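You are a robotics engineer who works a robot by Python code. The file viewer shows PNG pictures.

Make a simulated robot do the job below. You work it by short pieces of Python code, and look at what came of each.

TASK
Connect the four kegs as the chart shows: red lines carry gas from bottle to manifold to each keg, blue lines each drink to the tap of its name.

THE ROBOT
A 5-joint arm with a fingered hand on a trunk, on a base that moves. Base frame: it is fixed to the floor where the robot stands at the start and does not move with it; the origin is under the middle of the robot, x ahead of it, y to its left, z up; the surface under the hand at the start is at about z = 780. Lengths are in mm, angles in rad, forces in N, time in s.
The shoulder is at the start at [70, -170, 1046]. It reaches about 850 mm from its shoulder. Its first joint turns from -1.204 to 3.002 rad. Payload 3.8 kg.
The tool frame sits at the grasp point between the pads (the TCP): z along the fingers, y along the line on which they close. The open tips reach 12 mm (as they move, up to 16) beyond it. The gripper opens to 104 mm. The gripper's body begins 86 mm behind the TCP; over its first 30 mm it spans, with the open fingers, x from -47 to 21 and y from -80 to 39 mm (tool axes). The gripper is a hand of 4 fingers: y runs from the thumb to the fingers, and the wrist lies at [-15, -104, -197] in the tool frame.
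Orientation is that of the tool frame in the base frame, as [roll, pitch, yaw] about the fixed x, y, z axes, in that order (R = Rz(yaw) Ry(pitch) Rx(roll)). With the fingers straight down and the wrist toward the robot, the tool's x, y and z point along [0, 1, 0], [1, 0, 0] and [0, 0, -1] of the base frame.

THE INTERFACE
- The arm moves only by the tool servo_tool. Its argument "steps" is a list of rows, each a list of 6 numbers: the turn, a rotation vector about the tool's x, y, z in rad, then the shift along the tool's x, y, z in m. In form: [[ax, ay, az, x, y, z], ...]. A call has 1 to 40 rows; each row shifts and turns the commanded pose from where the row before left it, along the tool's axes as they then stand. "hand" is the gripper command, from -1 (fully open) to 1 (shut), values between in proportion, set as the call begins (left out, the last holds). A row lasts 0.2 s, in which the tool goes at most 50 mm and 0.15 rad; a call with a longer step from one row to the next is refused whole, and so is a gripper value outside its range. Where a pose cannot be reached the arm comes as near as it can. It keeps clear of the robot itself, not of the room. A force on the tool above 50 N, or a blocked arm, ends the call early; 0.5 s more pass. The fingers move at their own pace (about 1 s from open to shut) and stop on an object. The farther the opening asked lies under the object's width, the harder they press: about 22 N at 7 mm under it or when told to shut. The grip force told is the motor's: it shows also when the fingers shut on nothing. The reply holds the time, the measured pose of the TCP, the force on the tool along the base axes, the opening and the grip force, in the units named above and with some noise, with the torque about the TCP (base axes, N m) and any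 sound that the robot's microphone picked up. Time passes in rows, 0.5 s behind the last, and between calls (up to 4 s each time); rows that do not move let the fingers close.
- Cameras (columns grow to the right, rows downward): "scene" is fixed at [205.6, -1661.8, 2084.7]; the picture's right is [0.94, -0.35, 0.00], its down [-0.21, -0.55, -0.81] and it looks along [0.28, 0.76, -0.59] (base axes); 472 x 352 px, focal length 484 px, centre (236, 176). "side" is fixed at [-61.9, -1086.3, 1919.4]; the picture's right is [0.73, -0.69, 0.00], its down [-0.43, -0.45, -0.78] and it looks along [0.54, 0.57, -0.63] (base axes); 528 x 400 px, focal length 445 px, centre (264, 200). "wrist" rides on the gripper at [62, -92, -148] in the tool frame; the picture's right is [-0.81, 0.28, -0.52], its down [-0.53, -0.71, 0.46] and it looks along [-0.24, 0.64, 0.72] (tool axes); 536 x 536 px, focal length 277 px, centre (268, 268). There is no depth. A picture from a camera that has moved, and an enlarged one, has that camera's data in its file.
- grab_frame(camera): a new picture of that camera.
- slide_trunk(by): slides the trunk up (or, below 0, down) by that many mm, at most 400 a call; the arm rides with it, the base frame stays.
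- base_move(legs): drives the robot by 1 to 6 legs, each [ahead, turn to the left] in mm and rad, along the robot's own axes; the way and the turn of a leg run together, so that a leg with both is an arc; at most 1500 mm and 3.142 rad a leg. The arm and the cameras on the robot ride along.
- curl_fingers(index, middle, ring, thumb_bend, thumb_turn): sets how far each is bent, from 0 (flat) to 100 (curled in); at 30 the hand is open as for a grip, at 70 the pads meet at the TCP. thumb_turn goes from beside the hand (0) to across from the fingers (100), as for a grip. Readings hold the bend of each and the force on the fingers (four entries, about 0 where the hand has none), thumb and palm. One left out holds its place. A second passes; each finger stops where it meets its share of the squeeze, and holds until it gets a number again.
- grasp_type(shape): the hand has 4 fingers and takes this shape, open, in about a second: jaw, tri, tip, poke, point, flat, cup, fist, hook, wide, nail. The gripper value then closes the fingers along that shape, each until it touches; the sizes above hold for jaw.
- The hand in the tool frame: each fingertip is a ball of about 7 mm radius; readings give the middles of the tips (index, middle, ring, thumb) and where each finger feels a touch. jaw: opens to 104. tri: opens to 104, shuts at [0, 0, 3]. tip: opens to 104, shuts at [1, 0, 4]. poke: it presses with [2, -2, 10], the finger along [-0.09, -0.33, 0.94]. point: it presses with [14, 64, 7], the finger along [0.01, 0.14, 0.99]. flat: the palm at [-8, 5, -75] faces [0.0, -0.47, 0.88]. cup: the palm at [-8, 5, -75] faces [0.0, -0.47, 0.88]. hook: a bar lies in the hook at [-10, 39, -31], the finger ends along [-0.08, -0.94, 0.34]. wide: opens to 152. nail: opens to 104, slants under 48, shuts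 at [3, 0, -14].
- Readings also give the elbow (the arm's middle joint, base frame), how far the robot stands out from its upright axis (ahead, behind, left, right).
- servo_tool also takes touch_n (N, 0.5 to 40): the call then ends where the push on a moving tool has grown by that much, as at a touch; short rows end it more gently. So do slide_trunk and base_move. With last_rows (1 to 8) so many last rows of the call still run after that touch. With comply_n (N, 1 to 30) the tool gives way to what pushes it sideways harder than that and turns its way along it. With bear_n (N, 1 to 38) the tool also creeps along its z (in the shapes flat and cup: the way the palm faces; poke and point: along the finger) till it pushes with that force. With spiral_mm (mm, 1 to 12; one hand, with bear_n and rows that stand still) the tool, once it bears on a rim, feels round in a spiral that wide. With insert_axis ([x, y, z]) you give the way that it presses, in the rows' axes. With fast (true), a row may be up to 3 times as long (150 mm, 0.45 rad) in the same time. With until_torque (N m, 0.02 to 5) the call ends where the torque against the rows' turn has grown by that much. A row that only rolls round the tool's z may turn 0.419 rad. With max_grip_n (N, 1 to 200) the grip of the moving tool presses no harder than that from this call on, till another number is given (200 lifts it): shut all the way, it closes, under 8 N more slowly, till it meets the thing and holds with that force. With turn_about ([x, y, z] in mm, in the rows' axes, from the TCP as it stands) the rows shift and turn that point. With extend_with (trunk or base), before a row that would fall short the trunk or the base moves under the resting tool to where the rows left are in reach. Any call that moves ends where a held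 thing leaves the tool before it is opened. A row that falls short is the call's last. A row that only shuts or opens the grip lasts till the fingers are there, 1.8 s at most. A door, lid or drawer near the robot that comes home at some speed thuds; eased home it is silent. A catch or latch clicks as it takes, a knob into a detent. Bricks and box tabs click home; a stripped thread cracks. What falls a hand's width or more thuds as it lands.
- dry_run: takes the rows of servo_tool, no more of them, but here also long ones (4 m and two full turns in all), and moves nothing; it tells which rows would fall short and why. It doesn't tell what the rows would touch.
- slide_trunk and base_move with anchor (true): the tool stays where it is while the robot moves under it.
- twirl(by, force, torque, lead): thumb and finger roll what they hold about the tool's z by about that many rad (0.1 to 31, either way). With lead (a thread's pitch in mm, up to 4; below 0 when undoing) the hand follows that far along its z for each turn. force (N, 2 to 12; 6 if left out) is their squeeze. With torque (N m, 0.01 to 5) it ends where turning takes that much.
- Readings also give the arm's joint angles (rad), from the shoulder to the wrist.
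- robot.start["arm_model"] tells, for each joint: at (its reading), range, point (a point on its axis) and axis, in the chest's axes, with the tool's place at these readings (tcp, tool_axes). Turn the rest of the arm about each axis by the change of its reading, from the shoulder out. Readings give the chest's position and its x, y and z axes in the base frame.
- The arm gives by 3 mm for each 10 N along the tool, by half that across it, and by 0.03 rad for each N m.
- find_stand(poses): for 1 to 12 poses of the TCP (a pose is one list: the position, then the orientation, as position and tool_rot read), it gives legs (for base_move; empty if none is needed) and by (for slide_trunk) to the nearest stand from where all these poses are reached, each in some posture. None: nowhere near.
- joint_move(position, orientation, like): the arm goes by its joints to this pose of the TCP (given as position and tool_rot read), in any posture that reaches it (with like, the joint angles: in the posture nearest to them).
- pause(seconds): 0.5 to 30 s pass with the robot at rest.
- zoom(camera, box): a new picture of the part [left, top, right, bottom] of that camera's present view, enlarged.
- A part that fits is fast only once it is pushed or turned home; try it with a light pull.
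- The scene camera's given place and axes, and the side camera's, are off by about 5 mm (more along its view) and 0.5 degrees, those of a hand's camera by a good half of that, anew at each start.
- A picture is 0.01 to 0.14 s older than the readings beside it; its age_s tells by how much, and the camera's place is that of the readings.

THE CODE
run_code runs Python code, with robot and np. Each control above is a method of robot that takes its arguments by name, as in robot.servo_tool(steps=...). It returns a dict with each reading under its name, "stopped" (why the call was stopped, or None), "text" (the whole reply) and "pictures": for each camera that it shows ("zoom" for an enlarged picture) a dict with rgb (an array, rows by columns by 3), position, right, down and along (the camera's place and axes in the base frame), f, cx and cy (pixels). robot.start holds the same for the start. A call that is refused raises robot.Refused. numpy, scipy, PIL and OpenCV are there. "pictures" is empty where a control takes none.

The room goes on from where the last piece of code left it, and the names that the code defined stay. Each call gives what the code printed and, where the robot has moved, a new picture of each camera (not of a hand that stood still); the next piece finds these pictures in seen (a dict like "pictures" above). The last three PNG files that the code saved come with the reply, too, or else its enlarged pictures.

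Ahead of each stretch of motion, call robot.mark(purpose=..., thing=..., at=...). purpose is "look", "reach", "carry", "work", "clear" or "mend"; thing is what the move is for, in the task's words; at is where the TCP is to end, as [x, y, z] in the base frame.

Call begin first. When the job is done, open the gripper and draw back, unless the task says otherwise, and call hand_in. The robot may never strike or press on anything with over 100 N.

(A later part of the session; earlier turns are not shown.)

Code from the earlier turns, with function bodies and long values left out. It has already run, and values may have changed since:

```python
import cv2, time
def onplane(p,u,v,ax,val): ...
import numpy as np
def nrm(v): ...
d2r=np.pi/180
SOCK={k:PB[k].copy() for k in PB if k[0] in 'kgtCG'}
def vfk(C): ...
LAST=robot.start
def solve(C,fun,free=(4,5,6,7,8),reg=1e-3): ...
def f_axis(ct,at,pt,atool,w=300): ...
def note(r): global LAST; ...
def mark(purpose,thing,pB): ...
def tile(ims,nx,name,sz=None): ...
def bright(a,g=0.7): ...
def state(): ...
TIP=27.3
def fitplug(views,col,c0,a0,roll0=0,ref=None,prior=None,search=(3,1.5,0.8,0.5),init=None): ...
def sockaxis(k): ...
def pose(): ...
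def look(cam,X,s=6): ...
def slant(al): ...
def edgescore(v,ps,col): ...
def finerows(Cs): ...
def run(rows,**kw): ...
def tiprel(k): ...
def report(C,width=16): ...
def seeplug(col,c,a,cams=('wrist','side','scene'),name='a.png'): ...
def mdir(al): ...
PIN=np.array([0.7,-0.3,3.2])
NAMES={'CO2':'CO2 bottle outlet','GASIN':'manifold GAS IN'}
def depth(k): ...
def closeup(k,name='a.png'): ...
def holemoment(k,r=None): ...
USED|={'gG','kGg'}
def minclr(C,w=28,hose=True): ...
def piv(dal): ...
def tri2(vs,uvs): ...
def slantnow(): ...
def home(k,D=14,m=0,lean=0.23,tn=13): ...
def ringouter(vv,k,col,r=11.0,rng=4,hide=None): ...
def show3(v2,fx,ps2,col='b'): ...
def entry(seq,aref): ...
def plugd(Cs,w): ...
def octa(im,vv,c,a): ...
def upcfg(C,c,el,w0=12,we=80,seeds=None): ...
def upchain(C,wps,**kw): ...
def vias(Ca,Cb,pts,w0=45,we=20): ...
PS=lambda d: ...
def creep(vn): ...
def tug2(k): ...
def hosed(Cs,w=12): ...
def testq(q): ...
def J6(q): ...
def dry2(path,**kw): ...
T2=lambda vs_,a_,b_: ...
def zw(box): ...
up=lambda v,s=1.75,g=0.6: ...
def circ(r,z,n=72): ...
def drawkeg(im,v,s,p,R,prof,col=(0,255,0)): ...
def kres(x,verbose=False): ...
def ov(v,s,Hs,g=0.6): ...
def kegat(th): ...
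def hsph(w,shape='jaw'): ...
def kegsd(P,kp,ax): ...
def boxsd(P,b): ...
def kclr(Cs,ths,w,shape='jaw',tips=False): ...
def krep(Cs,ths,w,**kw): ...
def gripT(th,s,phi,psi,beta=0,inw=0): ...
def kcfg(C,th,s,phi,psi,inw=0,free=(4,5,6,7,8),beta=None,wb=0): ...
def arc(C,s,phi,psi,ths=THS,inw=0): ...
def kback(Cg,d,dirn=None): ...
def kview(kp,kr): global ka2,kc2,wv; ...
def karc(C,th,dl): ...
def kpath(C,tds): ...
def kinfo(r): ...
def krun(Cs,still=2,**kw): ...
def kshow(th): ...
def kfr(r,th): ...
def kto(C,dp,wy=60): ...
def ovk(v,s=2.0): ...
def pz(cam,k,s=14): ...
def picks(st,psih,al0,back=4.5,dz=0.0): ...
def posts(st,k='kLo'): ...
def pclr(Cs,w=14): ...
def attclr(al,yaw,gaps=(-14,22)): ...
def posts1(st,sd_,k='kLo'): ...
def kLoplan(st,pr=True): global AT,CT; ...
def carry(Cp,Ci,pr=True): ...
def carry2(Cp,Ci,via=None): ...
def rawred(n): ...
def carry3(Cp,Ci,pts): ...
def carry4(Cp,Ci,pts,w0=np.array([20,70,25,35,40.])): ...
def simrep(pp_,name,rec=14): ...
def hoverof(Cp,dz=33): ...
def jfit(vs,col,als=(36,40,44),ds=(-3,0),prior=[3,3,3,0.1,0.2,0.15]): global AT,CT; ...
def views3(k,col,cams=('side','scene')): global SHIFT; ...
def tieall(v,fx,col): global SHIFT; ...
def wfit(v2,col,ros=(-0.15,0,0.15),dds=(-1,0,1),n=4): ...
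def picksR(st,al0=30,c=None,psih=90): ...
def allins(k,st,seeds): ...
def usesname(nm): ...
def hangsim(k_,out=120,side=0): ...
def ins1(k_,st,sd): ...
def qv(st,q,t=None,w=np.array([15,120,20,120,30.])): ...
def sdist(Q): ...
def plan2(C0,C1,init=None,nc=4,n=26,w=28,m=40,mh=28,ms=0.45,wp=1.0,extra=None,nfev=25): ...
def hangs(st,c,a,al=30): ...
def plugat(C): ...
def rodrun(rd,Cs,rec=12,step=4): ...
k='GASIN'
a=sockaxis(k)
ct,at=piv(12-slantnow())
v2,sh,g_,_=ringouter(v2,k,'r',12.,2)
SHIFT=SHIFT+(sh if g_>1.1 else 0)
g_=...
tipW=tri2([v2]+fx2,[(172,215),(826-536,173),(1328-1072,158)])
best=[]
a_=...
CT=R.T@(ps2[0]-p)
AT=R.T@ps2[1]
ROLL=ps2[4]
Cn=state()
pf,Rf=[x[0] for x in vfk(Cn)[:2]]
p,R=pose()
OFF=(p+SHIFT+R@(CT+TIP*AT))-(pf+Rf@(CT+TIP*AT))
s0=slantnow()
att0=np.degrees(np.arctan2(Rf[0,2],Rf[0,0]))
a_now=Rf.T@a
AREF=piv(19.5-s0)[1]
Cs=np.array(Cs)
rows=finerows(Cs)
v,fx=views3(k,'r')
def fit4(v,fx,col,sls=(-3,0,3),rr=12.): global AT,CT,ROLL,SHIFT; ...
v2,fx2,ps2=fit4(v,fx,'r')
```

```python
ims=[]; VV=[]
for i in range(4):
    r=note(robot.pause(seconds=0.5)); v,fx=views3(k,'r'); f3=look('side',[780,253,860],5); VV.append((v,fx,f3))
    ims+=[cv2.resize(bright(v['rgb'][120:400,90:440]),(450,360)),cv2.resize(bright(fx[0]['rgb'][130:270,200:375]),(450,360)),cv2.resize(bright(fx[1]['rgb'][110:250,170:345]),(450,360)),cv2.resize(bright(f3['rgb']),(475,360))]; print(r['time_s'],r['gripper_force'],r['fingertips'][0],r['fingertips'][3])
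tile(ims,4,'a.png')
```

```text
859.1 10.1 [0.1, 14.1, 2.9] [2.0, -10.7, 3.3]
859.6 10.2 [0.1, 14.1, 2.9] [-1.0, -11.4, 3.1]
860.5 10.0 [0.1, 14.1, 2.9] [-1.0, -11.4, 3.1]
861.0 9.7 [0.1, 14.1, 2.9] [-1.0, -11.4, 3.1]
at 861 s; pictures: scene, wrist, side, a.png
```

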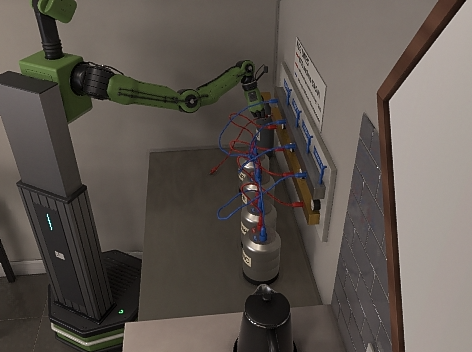

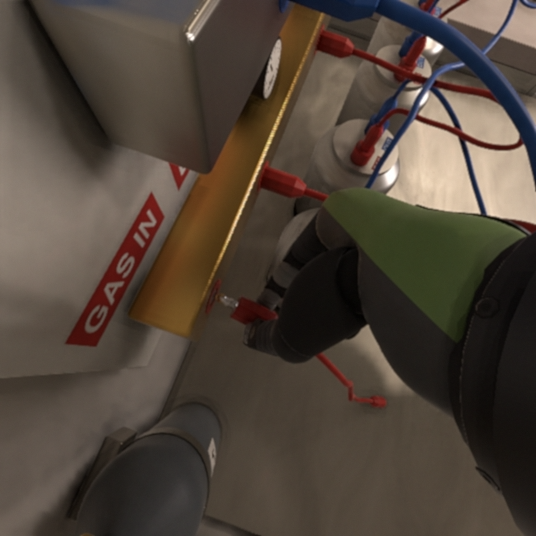

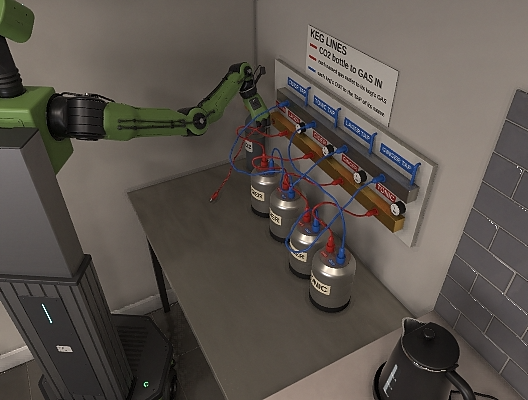

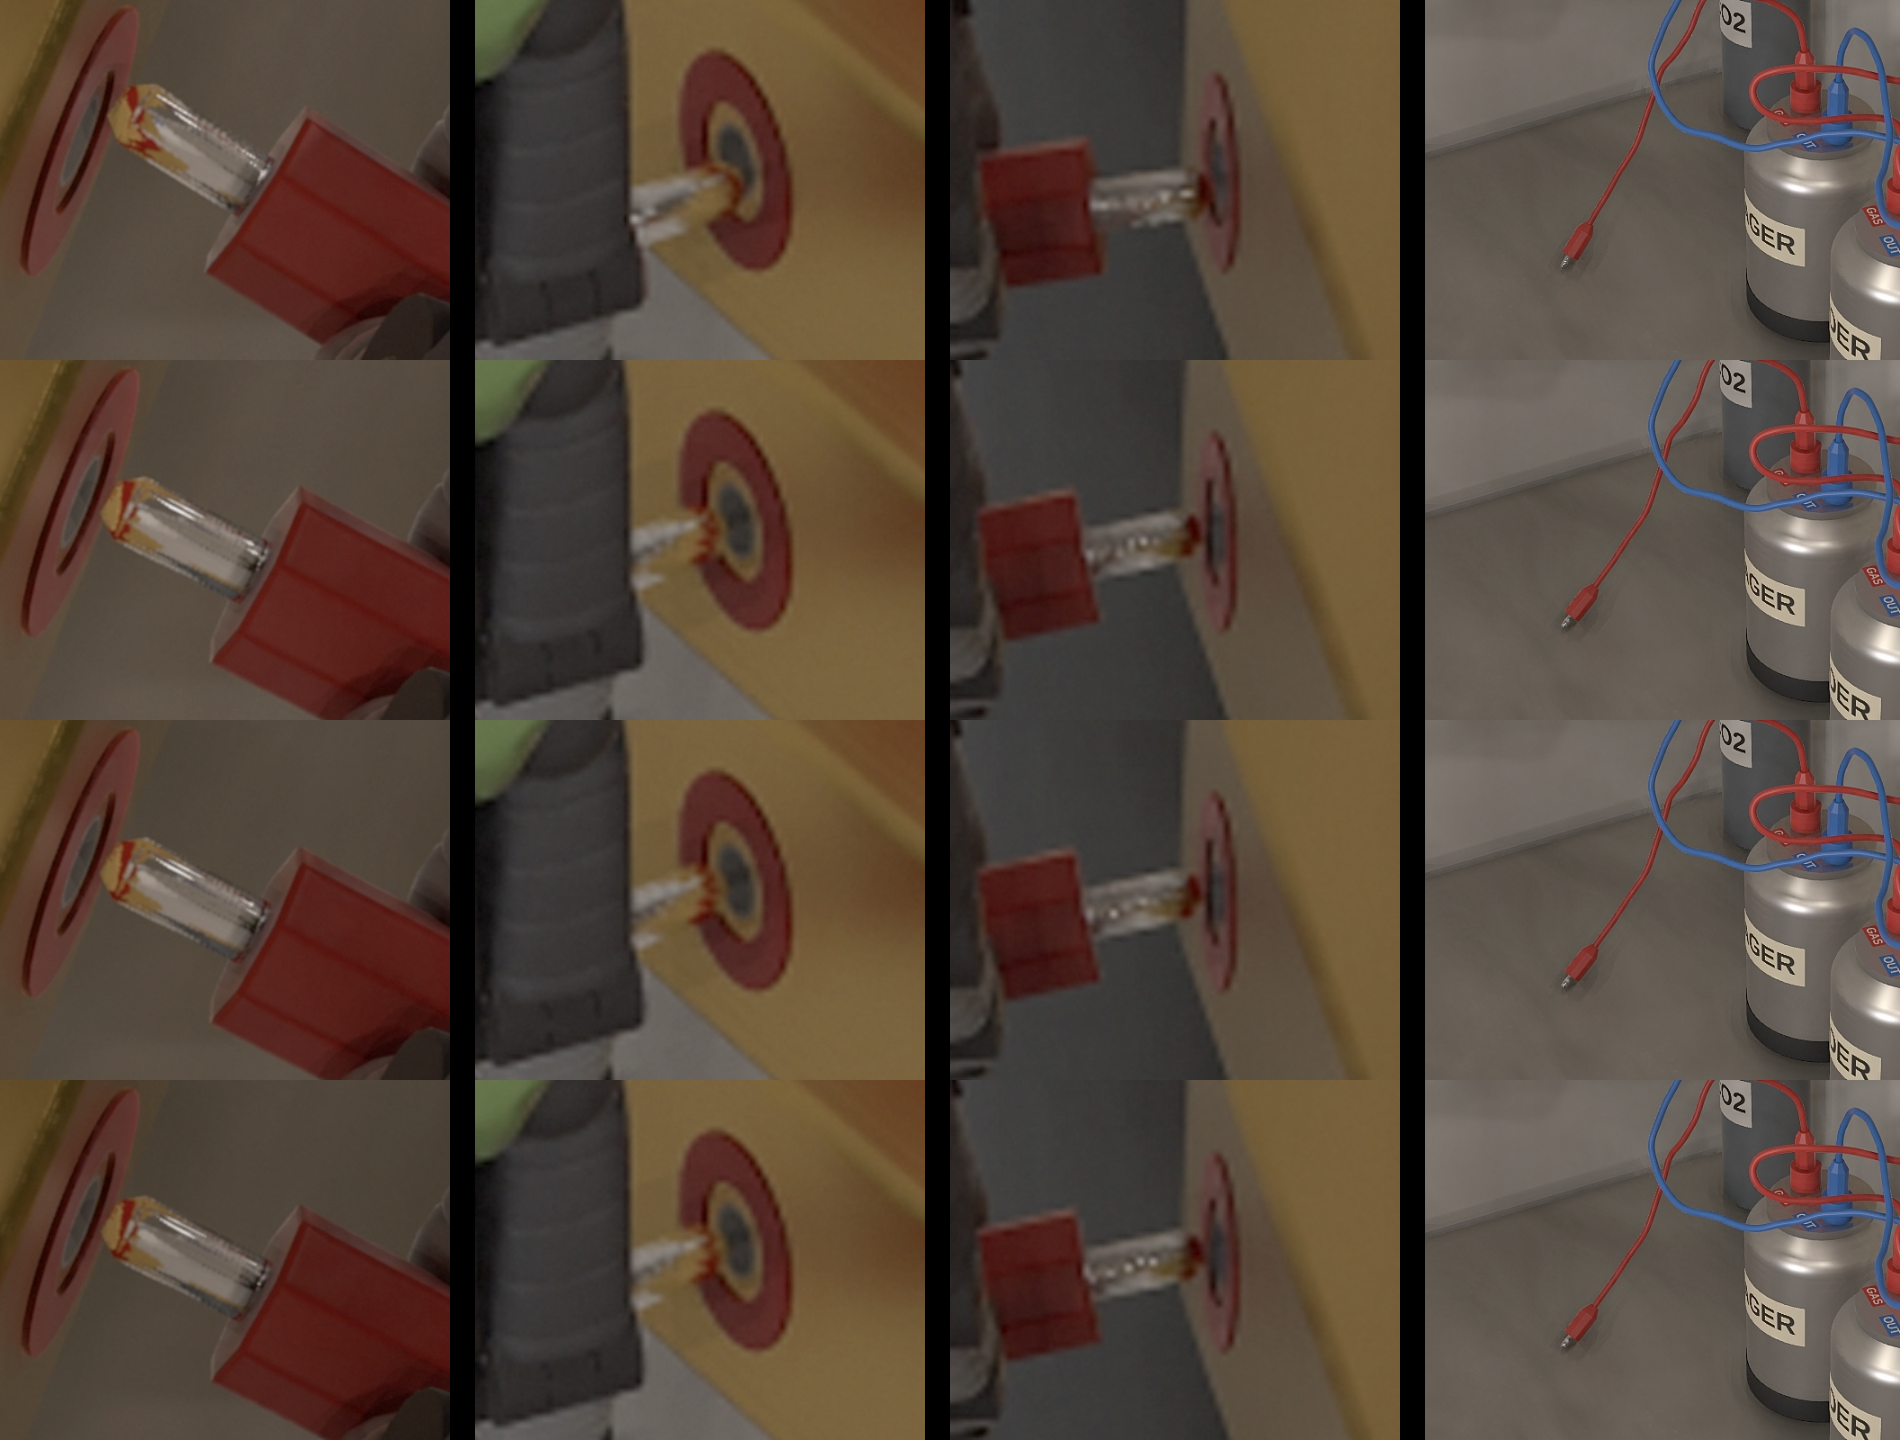

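```python
v,fx,_=VV[-1]; CT=np.array([4.6,1.8,6.0]); AT=nrm(np.array([0.985,0.0,0.16])); ROLL=0.12
v2,fx2,ps2=fit4(v,fx,'r'); print((PIN-CT)@mdir(slantnow()),(CT-PIN)@AT)
```

```text
wrist [-0.1 -0.  -0. ] 1.77
[-0.09  0.05 -0.01] 1.85
[-0.42  0.17  0.16] 1.52
2.71 [5.  2.6 6.5] [0.994 0.004 0.107] 6.1 roll 4 tip-hole [-1.8 -0.8  1. ] [ 0.97 -0.1   0.22]
2.7 [5.  2.6 6.6] [0.994 0.003 0.106] 6.1 roll 4 tip-hole [-1.8 -0.8  1. ] [ 0.97 -0.1   0.22]
2.7 [4.9 2.6 6.6] [0.994 0.005 0.11 ] 6.3 roll 4 tip-hole [-1.8 -0.8  0.8] [ 0.97 -0.1   0.21]
2.4 [4.5 2.1 6.4] [0.987 0.006 0.163] 9.4 roll 8 tip-hole [-1.9  0.2 -0.3] [ 0.98 -0.09  0.16]
-2.852653820911965 4.61446639494488
at 861 s; pictures: a.png
```

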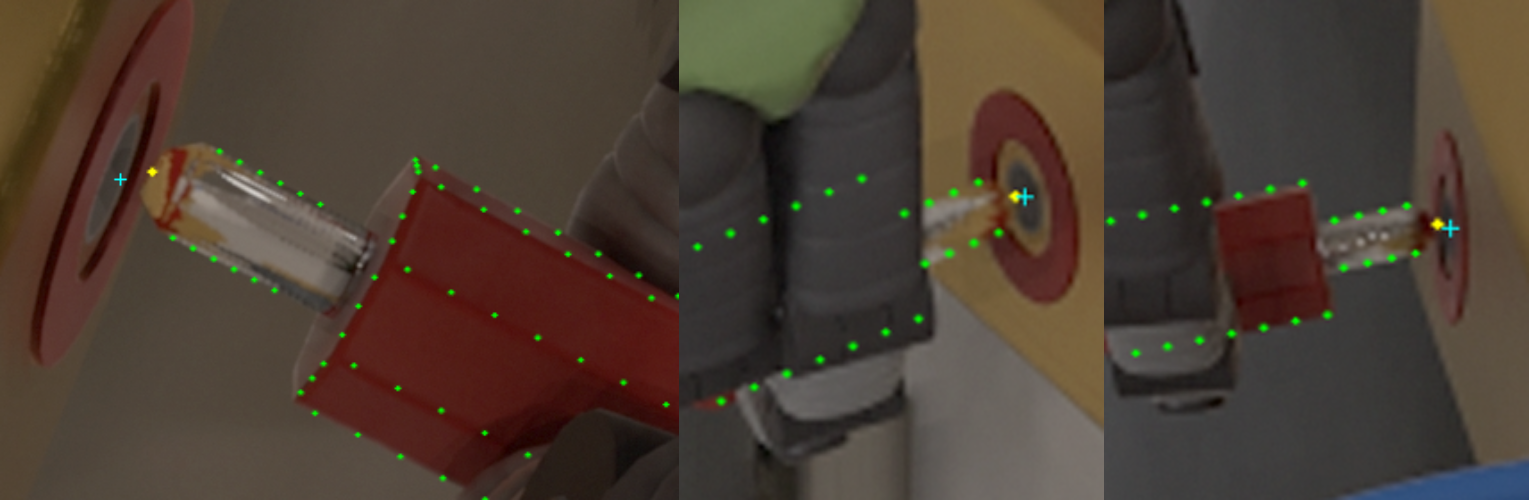

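```python
Cn=state(); pf,Rf=[x[0] for x in vfk(Cn)[:2]]; p,R=pose(); OFF=(p+SHIFT+R@(CT+TIP*AT))-(pf+Rf@(CT+TIP*AT)); AREF=Rf.T@a; sE=np.degrees(np.arctan2(AREF[2],AREF[0])); print(AREF.round(3),sE)
seq=[((-1.3,-0.3,0.3),6),((0,-0.1,0.1),6),((1.5,-0.1,0.1),6),((3.0,-0.1,0.1),7),((3.8,0,0.1),10),((4.3,0,0),14),((4.9,0,0),17.5),((5.8,0,0),sE),((7,0,0),sE),((8,0,0),sE)]
Cs=entry(seq,AREF); rows=finerows(Cs)
mark('work','press the plug into the '+NAMES[k],vfk(Cs[-1])[0][0]+8*a)
r=run(rows,touch_n=8); print(holemoment(k),r.get('heard'))
v,fx=views3(k,'r'); tile([bright(x['rgb']) for x in [v]+fx],3,'a1.png')
```

```text
[ 0.94  -0.014  0.341] 19.950701111646392
t 863.7 stop None | p [ 936.1  254.6 1087.5] F [-5.4 -1.4 -2.8] T [-0.02, 0.07, 0.03] w 9.7 gf 22.1 | base [116.  117.1] 57.53 h 1347.8 q [ 0.993  0.712  0.794 -1.772  2.169] | model err [ 1.  -1.   1.5] [-0.002 -0.002 -0.   ]
    {'touch': [[0.0, 9.1, 4.1], None, None, [-0.1, -5.5, 2.7]], "joints allow a turn about the tool's z of": [0.175, -0.175], 'stops so far': 1}
push 5.4 side(y) 2.5 side(m) 2.1 | moment about m -93 about y 23 None
at 864 s; pictures: scene, wrist, side, a1.png
```

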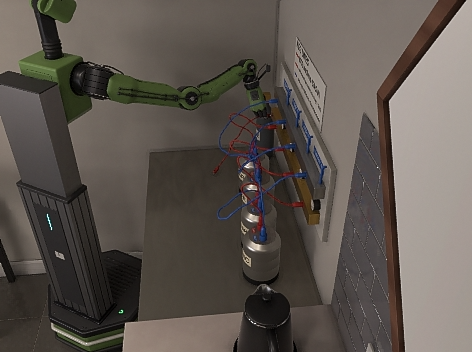

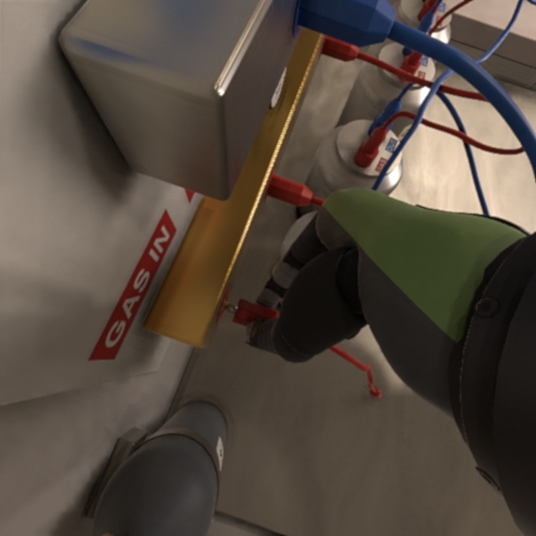

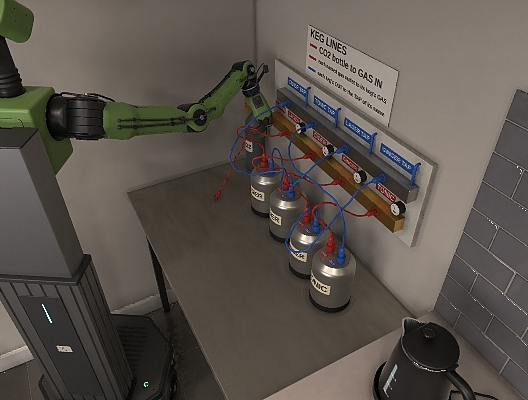

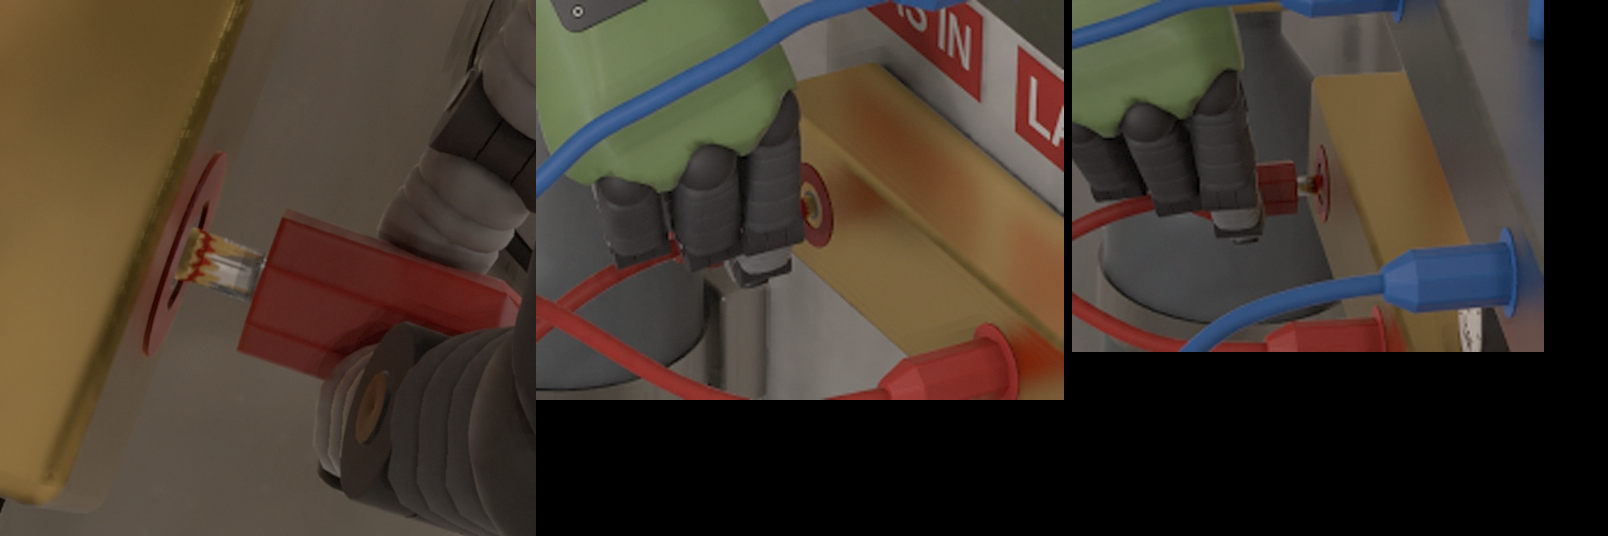

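```python
import inspect
print(k,SHIFT,CT,AT,slantnow())
CT_old,AT_old=CT.copy(),AT.copy()
CT,AT=piv(12.5)
print(CT,AT,slantnow())
v2,fx2,q=fit4(v,fx,'r')
print(SHIFT,CT,AT,slantnow(),depth(k),holemoment(k))
```

```text
GASIN [ 0.51299148 -1.83153868  2.08588422] [4.97274767 2.62436368 6.52764259] [0.9942821  0.00377117 0.10671867] 6.1262392207008025
[4.15123281 2.62436368 7.37355603] [0.9476155  0.00377117 0.31939105] 18.626239220700803
wrist [0.3 0.1 0. ] 1.41
[-0.2   0.11 -0.01] 1.47
[-0.29  0.21  0.27] 1.68
1.88 [5.7 2.9 8.1] [ 0.951 -0.037  0.307] 17.9 roll 5 tip-hole [ 8.  -0.2 -0.2] [ 1.   -0.    0.04]
1.83 [5.6 2.8 8. ] [ 0.947 -0.033  0.319] 18.6 roll 5 tip-hole [ 7.9 -0.2 -0.6] [ 1.   -0.    0.02]
1.81 [3.3 2.9 7.2] [ 0.95  -0.039  0.31 ] 18.0 roll 5 tip-hole [ 5.5 -0.1 -0.3] [1.   0.   0.03]
1.8 [3.3 2.9 7.3] [ 0.949 -0.038  0.313] 18.3 roll 5 tip-hole [ 5.4 -0.1 -0.4] [1.   0.   0.03]
[ 0.86174937 -1.70805237  2.10494397] [5.65082632 2.85107551 8.06124347] [ 0.95105108 -0.03653629  0.30686632] 17.88282437251004 8.000528637989207 push 5.4 side(y) 2.5 side(m) 2.1 | moment about m -93 about y 22
at 864 s; pictures: a.png
```

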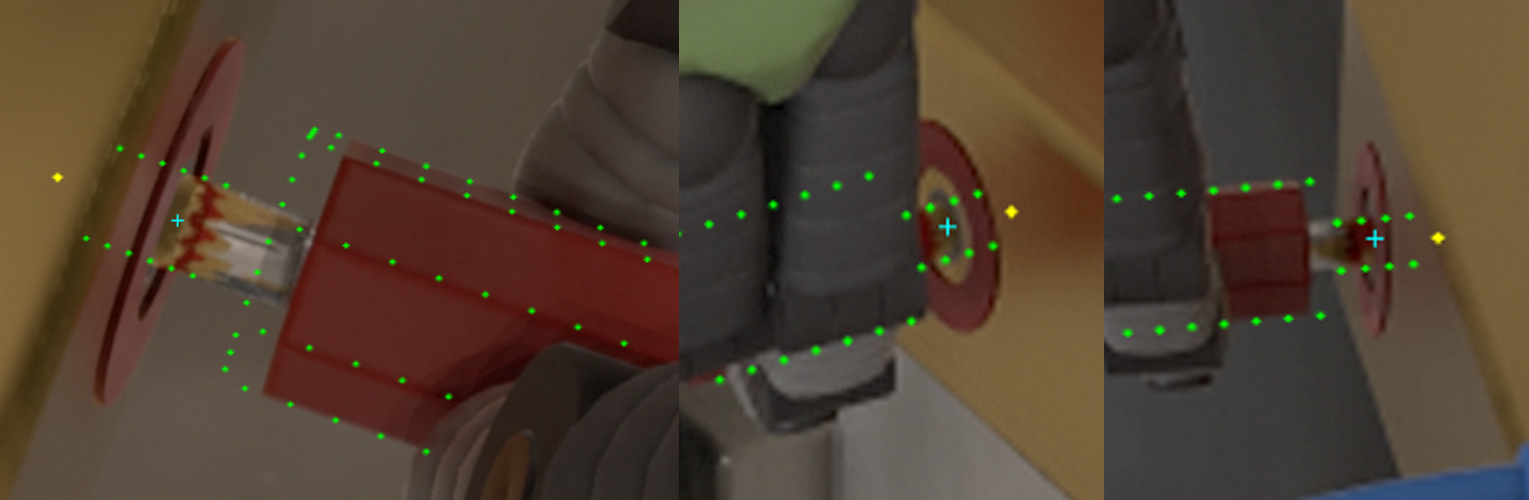

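```python
CT=np.array([3.3,2.9,7.2]); AT=nrm(np.array([0.95,-0.039,0.31]))
print(tiprel(k),holemoment(k))
Cn=state(); pf,Rf=[x[0] for x in vfk(Cn)[:2]]; tt=CT+TIP*AT; y=nrm(Rf[:,1]-(Rf[:,1]@a)*a); out=[Cn]
for d in np.arange(1.75,15.8,1.75): out.append(solve(out[-1],f_axis(pf+Rf@tt+a*d-y*0.23*d,Rf@AT,tt,AT))[0])
out=np.array(out); print(out[[0,-1]].round(3)); report(out)
```

```text
(array([ 5.5, -0.1, -0.2]), array([0.999, 0.001, 0.033])) push 5.4 side(y) 2.5 side(m) 2.1 | moment about m -93 about y 22
[[ 117.295  117.699    1.004 1348.147    0.993    0.712    0.794   -1.772    2.169]
 [ 117.295  117.699    1.004 1348.147    1.081    0.715    0.645   -1.672    2.147]]
at 864 s; pictures: none, as the robot has not moved
```

```python
print(report(out))
print(minclr(out).round(0))
```

```text
fing 3@9 hand 23@9 arm 81@9 body 208@0 self 225@0 cam 90@0 hose 38@4 jlim 0.24
[19. 18. 16. 14. 12. 11.  9.  7.  5.  4.]
at 864 s; pictures: none, as the robot has not moved
```

```python
mark('work','press the red line\'s plug home in the manifold\'s GAS IN',pose()[0]+9*sockaxis(k))
r=home(k,15.75,0.3)
closeup(k)
```

```text
t 865.9 stop None | p [ 947.2  255.3 1088.6] F [-15.4  -2.6  -2.1] T [-0.02, 0.14, -0.08] w 9.6 gf 21.9 | base [113.  116.9] 57.52 h 1348.2 q [ 1.075  0.716  0.649 -1.684  2.147] | model err [ 1.9 -0.6  2.9] [ 0.003 -0.004  0.002]
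    {'touch': [[0.9, 11.6, 3.7], None, None, [-0.6, -4.2, 3.3]], "joints allow a turn about the tool's z of": [0.0, 0.0], 'heard': 'snap', 'stops so far': 1}
heard snap depth 18.0 push 15.4 side(y) 3.7 side(m) 0.8 | moment about m 14 about y -5
at 866 s; pictures: scene, wrist, side, a.png
```

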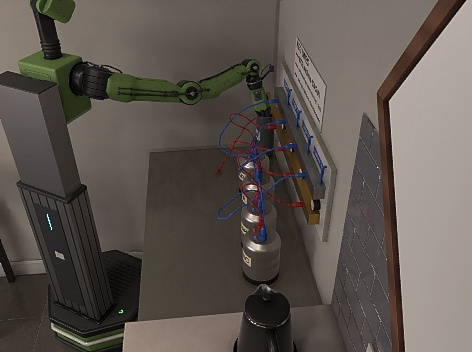

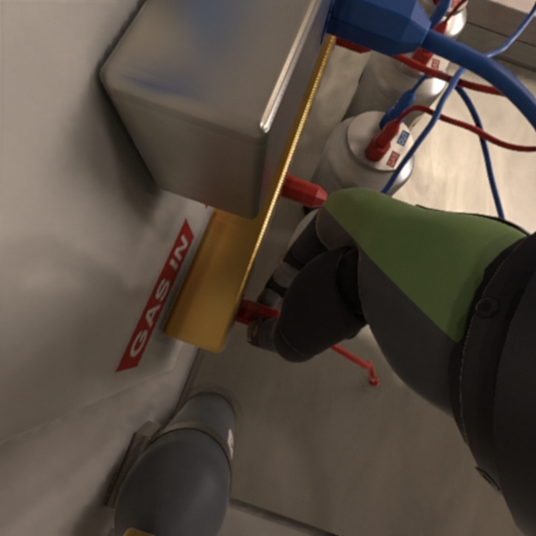

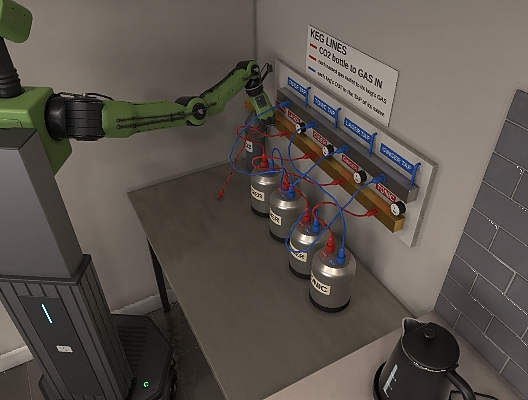

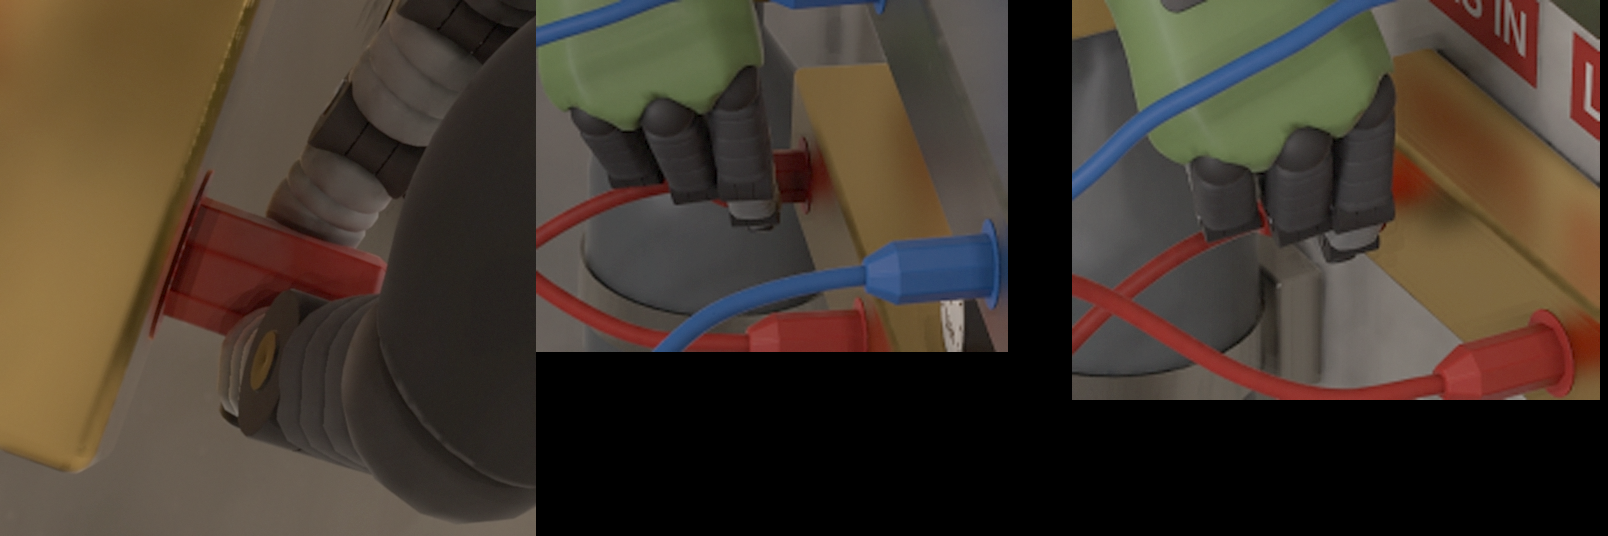

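```python
r=tug2(k)
print(holemoment(k))
closeup(k)
```

```text
t 867.5 stop None | p [ 942.2  255.8 1087.5] F [6.2 0.9 0.3] T [-0.02, -0.03, 0.08] w 9.8 gf 21.9 | base [117.5 117.2] 57.53 h 1348.7 q [ 1.011  0.716  0.764 -1.745  2.159] | model err [ 0.1  0.8 -1. ] [0.001 0.    0.001]
    {'touch': [[1.0, 9.8, 4.0], None, None, [2.8, -5.7, 3.4]], "joints allow a turn about the tool's z of": [0.175, 0.0], 'stops so far': 1}
pull 6.2 depth 11.2 None
push -6.2 side(y) -1.0 side(m) 0.1 | moment about m -45 about y -33
at 868 s; pictures: scene, wrist, side, a.png
```

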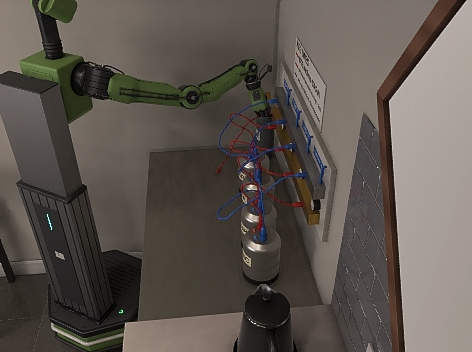

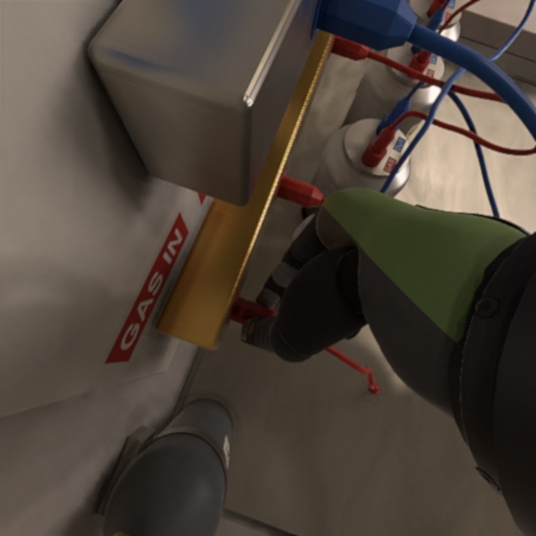

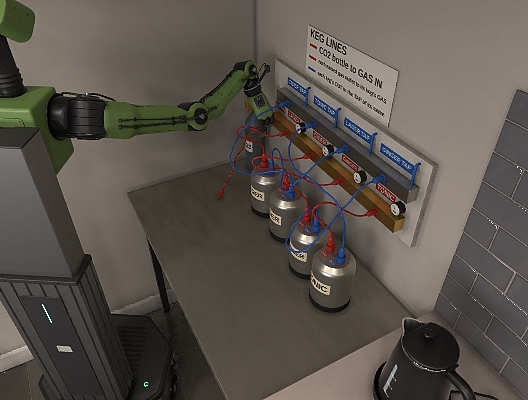

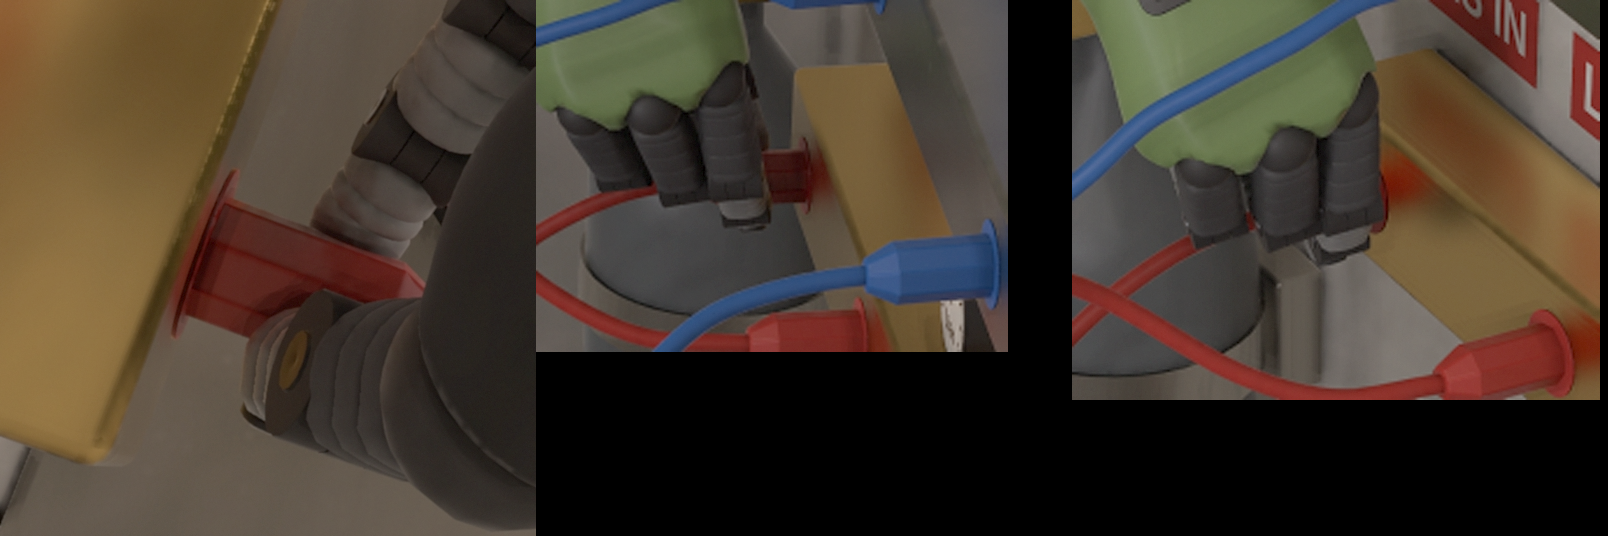

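```python
USED.add(k)
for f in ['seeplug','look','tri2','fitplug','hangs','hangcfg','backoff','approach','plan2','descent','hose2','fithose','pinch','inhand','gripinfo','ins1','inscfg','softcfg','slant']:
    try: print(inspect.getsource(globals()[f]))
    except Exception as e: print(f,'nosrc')
X=np.array([735,250,806.])
vs=[look('scene',X,10),look('side',X,10),look('wrist',X,8)]
tile([bright(x['rgb']) for x in vs],3,'a.png')
print([x['rgb'].shape for x in vs])
```

```text
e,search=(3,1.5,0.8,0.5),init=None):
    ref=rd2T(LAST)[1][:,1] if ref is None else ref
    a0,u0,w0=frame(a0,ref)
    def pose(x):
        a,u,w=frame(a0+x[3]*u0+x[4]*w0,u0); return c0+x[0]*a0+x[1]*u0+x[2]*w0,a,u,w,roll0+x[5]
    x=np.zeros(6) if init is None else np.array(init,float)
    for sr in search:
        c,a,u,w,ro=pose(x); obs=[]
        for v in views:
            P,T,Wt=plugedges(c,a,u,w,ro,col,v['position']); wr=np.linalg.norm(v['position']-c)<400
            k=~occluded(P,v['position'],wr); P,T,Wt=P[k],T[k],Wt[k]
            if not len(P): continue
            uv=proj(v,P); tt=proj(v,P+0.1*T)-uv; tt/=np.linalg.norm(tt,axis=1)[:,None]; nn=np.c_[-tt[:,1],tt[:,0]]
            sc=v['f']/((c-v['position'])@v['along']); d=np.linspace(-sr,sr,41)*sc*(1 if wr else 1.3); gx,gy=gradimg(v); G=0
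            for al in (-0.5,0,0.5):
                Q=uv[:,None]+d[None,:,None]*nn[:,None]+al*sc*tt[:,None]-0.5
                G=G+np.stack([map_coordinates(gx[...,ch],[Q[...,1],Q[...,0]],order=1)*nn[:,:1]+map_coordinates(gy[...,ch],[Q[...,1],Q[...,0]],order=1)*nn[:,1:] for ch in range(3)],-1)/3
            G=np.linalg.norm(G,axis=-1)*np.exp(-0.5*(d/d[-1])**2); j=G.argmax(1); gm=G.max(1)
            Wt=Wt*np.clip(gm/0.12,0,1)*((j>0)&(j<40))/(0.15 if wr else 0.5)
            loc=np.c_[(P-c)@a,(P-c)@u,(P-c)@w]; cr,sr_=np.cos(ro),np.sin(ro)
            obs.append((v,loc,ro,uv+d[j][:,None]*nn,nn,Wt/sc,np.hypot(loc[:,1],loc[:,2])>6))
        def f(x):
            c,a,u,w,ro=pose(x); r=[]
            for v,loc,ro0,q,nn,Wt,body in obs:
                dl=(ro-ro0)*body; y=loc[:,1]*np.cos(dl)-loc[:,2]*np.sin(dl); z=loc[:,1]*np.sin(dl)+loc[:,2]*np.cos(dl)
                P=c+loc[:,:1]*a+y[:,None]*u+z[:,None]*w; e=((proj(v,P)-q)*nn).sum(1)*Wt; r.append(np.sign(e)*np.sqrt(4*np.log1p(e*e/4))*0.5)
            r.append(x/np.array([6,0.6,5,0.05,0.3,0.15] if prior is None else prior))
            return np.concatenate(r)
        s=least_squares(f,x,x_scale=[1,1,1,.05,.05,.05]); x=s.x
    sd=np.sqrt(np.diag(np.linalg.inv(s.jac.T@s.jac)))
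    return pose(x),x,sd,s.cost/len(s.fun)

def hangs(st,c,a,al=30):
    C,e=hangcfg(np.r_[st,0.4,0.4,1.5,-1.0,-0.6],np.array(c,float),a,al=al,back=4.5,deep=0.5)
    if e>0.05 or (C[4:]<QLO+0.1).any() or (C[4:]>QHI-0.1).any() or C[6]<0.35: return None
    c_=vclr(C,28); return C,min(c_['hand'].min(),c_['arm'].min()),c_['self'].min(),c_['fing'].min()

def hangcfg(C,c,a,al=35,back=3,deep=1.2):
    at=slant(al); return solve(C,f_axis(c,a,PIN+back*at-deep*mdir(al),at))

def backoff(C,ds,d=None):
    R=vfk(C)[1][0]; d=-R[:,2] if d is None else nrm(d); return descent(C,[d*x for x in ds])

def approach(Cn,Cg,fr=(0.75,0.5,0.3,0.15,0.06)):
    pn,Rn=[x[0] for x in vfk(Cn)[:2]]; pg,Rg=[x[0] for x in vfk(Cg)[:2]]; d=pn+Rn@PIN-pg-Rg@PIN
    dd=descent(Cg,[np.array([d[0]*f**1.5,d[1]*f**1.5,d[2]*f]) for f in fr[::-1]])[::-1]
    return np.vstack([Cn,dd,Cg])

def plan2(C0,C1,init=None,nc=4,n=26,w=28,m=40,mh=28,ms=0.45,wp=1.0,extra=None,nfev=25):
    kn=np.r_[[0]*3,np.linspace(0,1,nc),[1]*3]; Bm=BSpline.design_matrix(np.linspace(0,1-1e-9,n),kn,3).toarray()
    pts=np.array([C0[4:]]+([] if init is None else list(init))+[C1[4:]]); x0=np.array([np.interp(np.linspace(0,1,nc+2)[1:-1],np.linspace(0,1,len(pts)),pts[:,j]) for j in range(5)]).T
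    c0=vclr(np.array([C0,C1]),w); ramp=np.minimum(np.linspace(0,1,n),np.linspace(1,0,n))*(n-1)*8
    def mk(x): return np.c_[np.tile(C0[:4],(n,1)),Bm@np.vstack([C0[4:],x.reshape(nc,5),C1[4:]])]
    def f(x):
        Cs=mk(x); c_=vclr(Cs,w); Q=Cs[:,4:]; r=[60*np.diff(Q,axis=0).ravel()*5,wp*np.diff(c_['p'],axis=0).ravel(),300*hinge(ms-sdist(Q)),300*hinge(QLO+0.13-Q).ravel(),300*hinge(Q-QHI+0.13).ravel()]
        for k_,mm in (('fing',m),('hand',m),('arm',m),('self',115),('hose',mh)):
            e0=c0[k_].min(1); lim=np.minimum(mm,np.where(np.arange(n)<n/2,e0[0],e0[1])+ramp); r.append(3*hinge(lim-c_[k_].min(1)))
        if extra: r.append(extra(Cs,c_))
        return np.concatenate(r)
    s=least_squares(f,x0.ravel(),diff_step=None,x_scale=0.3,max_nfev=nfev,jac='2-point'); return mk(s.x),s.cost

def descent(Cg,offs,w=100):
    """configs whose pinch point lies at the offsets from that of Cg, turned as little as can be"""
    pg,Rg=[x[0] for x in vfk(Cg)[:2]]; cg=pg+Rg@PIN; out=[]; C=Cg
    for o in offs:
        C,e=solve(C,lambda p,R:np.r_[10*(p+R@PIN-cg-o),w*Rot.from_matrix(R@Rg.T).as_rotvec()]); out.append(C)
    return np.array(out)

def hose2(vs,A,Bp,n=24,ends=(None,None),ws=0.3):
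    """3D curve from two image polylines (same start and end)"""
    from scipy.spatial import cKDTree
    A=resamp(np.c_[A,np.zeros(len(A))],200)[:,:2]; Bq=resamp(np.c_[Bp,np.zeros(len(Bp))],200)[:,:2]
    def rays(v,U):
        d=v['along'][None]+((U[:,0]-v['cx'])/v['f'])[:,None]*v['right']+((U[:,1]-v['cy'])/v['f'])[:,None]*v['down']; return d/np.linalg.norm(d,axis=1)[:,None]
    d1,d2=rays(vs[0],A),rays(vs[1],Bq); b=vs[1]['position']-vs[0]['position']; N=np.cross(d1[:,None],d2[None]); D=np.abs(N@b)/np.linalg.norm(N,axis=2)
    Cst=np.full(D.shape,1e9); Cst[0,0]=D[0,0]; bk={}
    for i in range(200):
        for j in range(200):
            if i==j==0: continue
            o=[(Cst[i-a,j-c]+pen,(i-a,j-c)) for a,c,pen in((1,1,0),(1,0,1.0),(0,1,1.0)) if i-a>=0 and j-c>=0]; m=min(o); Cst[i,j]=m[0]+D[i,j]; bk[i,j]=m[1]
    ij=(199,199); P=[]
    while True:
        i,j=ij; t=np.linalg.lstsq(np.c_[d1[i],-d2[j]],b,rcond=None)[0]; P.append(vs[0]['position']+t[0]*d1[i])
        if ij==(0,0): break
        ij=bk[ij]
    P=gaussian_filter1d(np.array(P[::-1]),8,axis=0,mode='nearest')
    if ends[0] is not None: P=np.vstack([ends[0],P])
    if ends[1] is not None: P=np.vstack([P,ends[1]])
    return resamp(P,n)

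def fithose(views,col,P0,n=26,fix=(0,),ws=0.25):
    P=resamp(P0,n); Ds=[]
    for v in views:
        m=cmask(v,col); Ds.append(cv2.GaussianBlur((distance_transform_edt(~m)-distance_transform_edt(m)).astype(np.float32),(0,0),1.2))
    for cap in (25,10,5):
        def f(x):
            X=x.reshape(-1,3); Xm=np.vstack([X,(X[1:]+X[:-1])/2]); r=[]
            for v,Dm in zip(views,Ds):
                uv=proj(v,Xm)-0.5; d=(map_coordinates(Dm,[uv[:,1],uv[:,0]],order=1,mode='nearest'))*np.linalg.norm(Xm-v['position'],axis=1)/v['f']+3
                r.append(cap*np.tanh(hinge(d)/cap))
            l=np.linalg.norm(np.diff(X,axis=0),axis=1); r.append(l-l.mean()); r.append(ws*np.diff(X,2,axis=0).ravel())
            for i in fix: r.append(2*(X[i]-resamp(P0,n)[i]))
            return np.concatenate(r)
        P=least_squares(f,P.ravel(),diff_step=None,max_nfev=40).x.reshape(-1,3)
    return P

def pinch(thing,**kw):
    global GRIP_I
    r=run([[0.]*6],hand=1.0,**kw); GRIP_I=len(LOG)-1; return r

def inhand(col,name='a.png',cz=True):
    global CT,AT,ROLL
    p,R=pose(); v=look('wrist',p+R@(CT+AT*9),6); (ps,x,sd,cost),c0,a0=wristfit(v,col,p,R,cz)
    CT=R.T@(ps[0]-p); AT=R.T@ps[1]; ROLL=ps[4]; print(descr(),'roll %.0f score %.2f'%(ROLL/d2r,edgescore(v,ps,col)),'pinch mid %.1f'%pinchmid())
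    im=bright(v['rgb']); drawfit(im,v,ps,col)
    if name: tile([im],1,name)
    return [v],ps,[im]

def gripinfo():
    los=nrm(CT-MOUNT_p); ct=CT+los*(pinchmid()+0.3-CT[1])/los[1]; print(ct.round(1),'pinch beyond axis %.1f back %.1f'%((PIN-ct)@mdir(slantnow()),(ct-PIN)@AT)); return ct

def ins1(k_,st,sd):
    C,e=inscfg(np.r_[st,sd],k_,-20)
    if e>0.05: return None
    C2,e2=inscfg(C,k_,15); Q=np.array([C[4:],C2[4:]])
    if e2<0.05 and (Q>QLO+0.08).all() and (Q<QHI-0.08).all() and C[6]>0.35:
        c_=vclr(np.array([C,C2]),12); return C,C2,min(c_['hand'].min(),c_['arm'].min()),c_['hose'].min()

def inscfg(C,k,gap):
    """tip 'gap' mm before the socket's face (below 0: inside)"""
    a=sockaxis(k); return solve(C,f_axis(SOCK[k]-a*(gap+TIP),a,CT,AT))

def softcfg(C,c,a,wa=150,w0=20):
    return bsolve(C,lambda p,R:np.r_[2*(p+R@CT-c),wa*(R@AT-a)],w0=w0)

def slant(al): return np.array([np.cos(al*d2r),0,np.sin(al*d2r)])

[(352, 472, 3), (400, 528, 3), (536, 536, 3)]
at 868 s; pictures: a.png
```

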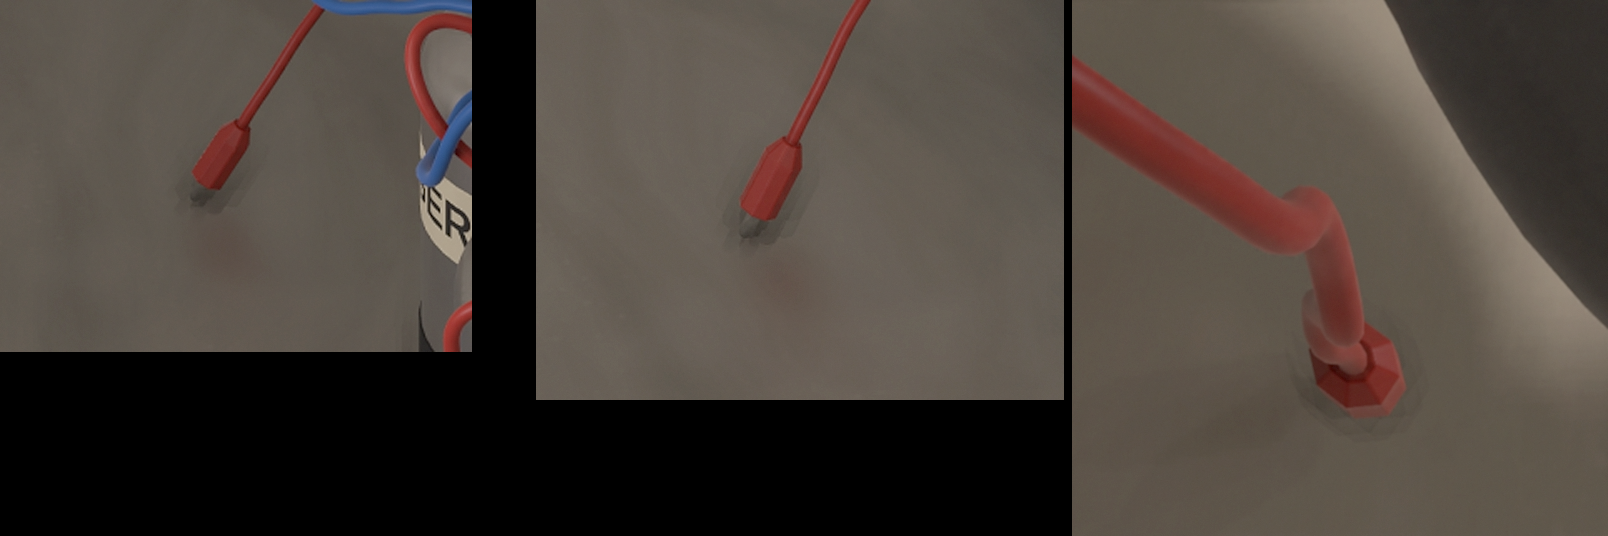

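```python
tipP=tri2(vs[:2],[(196,202),(745-536,234)]); rearP=tri2(vs,[(241,125),(793-536,142),(1353-1072,361)])
print(tipP.round(1),rearP.round(1),np.linalg.norm(tipP-rearP),onplane(vs[0],(196,203),781) if True else None,onplane(vs[1],(745-536,235),781))
a_=nrm(tipP-rearP); print(a_)
c_h,a_h=seeplug('r',tipP-a_*TIP,a_,cams=('side','scene'))
```

```text
Traceback (most recent call last):
  File "code645", line 2, in <module>
    print(tipP.round(1),rearP.round(1),np.linalg.norm(tipP-rearP),onplane(vs[0],(196,203),781) if True else None,onplane(vs[1],(745-536,235),781))
                                                                  ~~~~~~~^^^^^^^^^^^^^^^^^^^^^
TypeError: onplane() missing 2 required positional arguments: 'ax' and 'val'
at 868 s; pictures: none, as the robot has not moved
```

```python
print(tipP.round(1),rearP.round(1),np.linalg.norm(tipP-rearP),onplane(vs[0],196,203,2,781),onplane(vs[1],745-536,235,2,781))
a_=nrm(tipP-rearP); print(a_)
c_h,a_h=seeplug('r',tipP-a_*TIP,a_,cams=('side','scene'))
```

```text
[717.5 270.3 779.5] [738.7 266.  823.6] 49.17174331228511 [716.97867067 265.69393604 781.        ] [717.2715083  269.34177352 781.        ]
[-0.430978    0.08766187 -0.89809429]
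plug at [729.4 267.  804.9] axis [-0.498  0.045 -0.866] heading 174.8 dip 60.0 mask fit [728.8 267.1 804. ]
at 868 s; pictures: a.png
```

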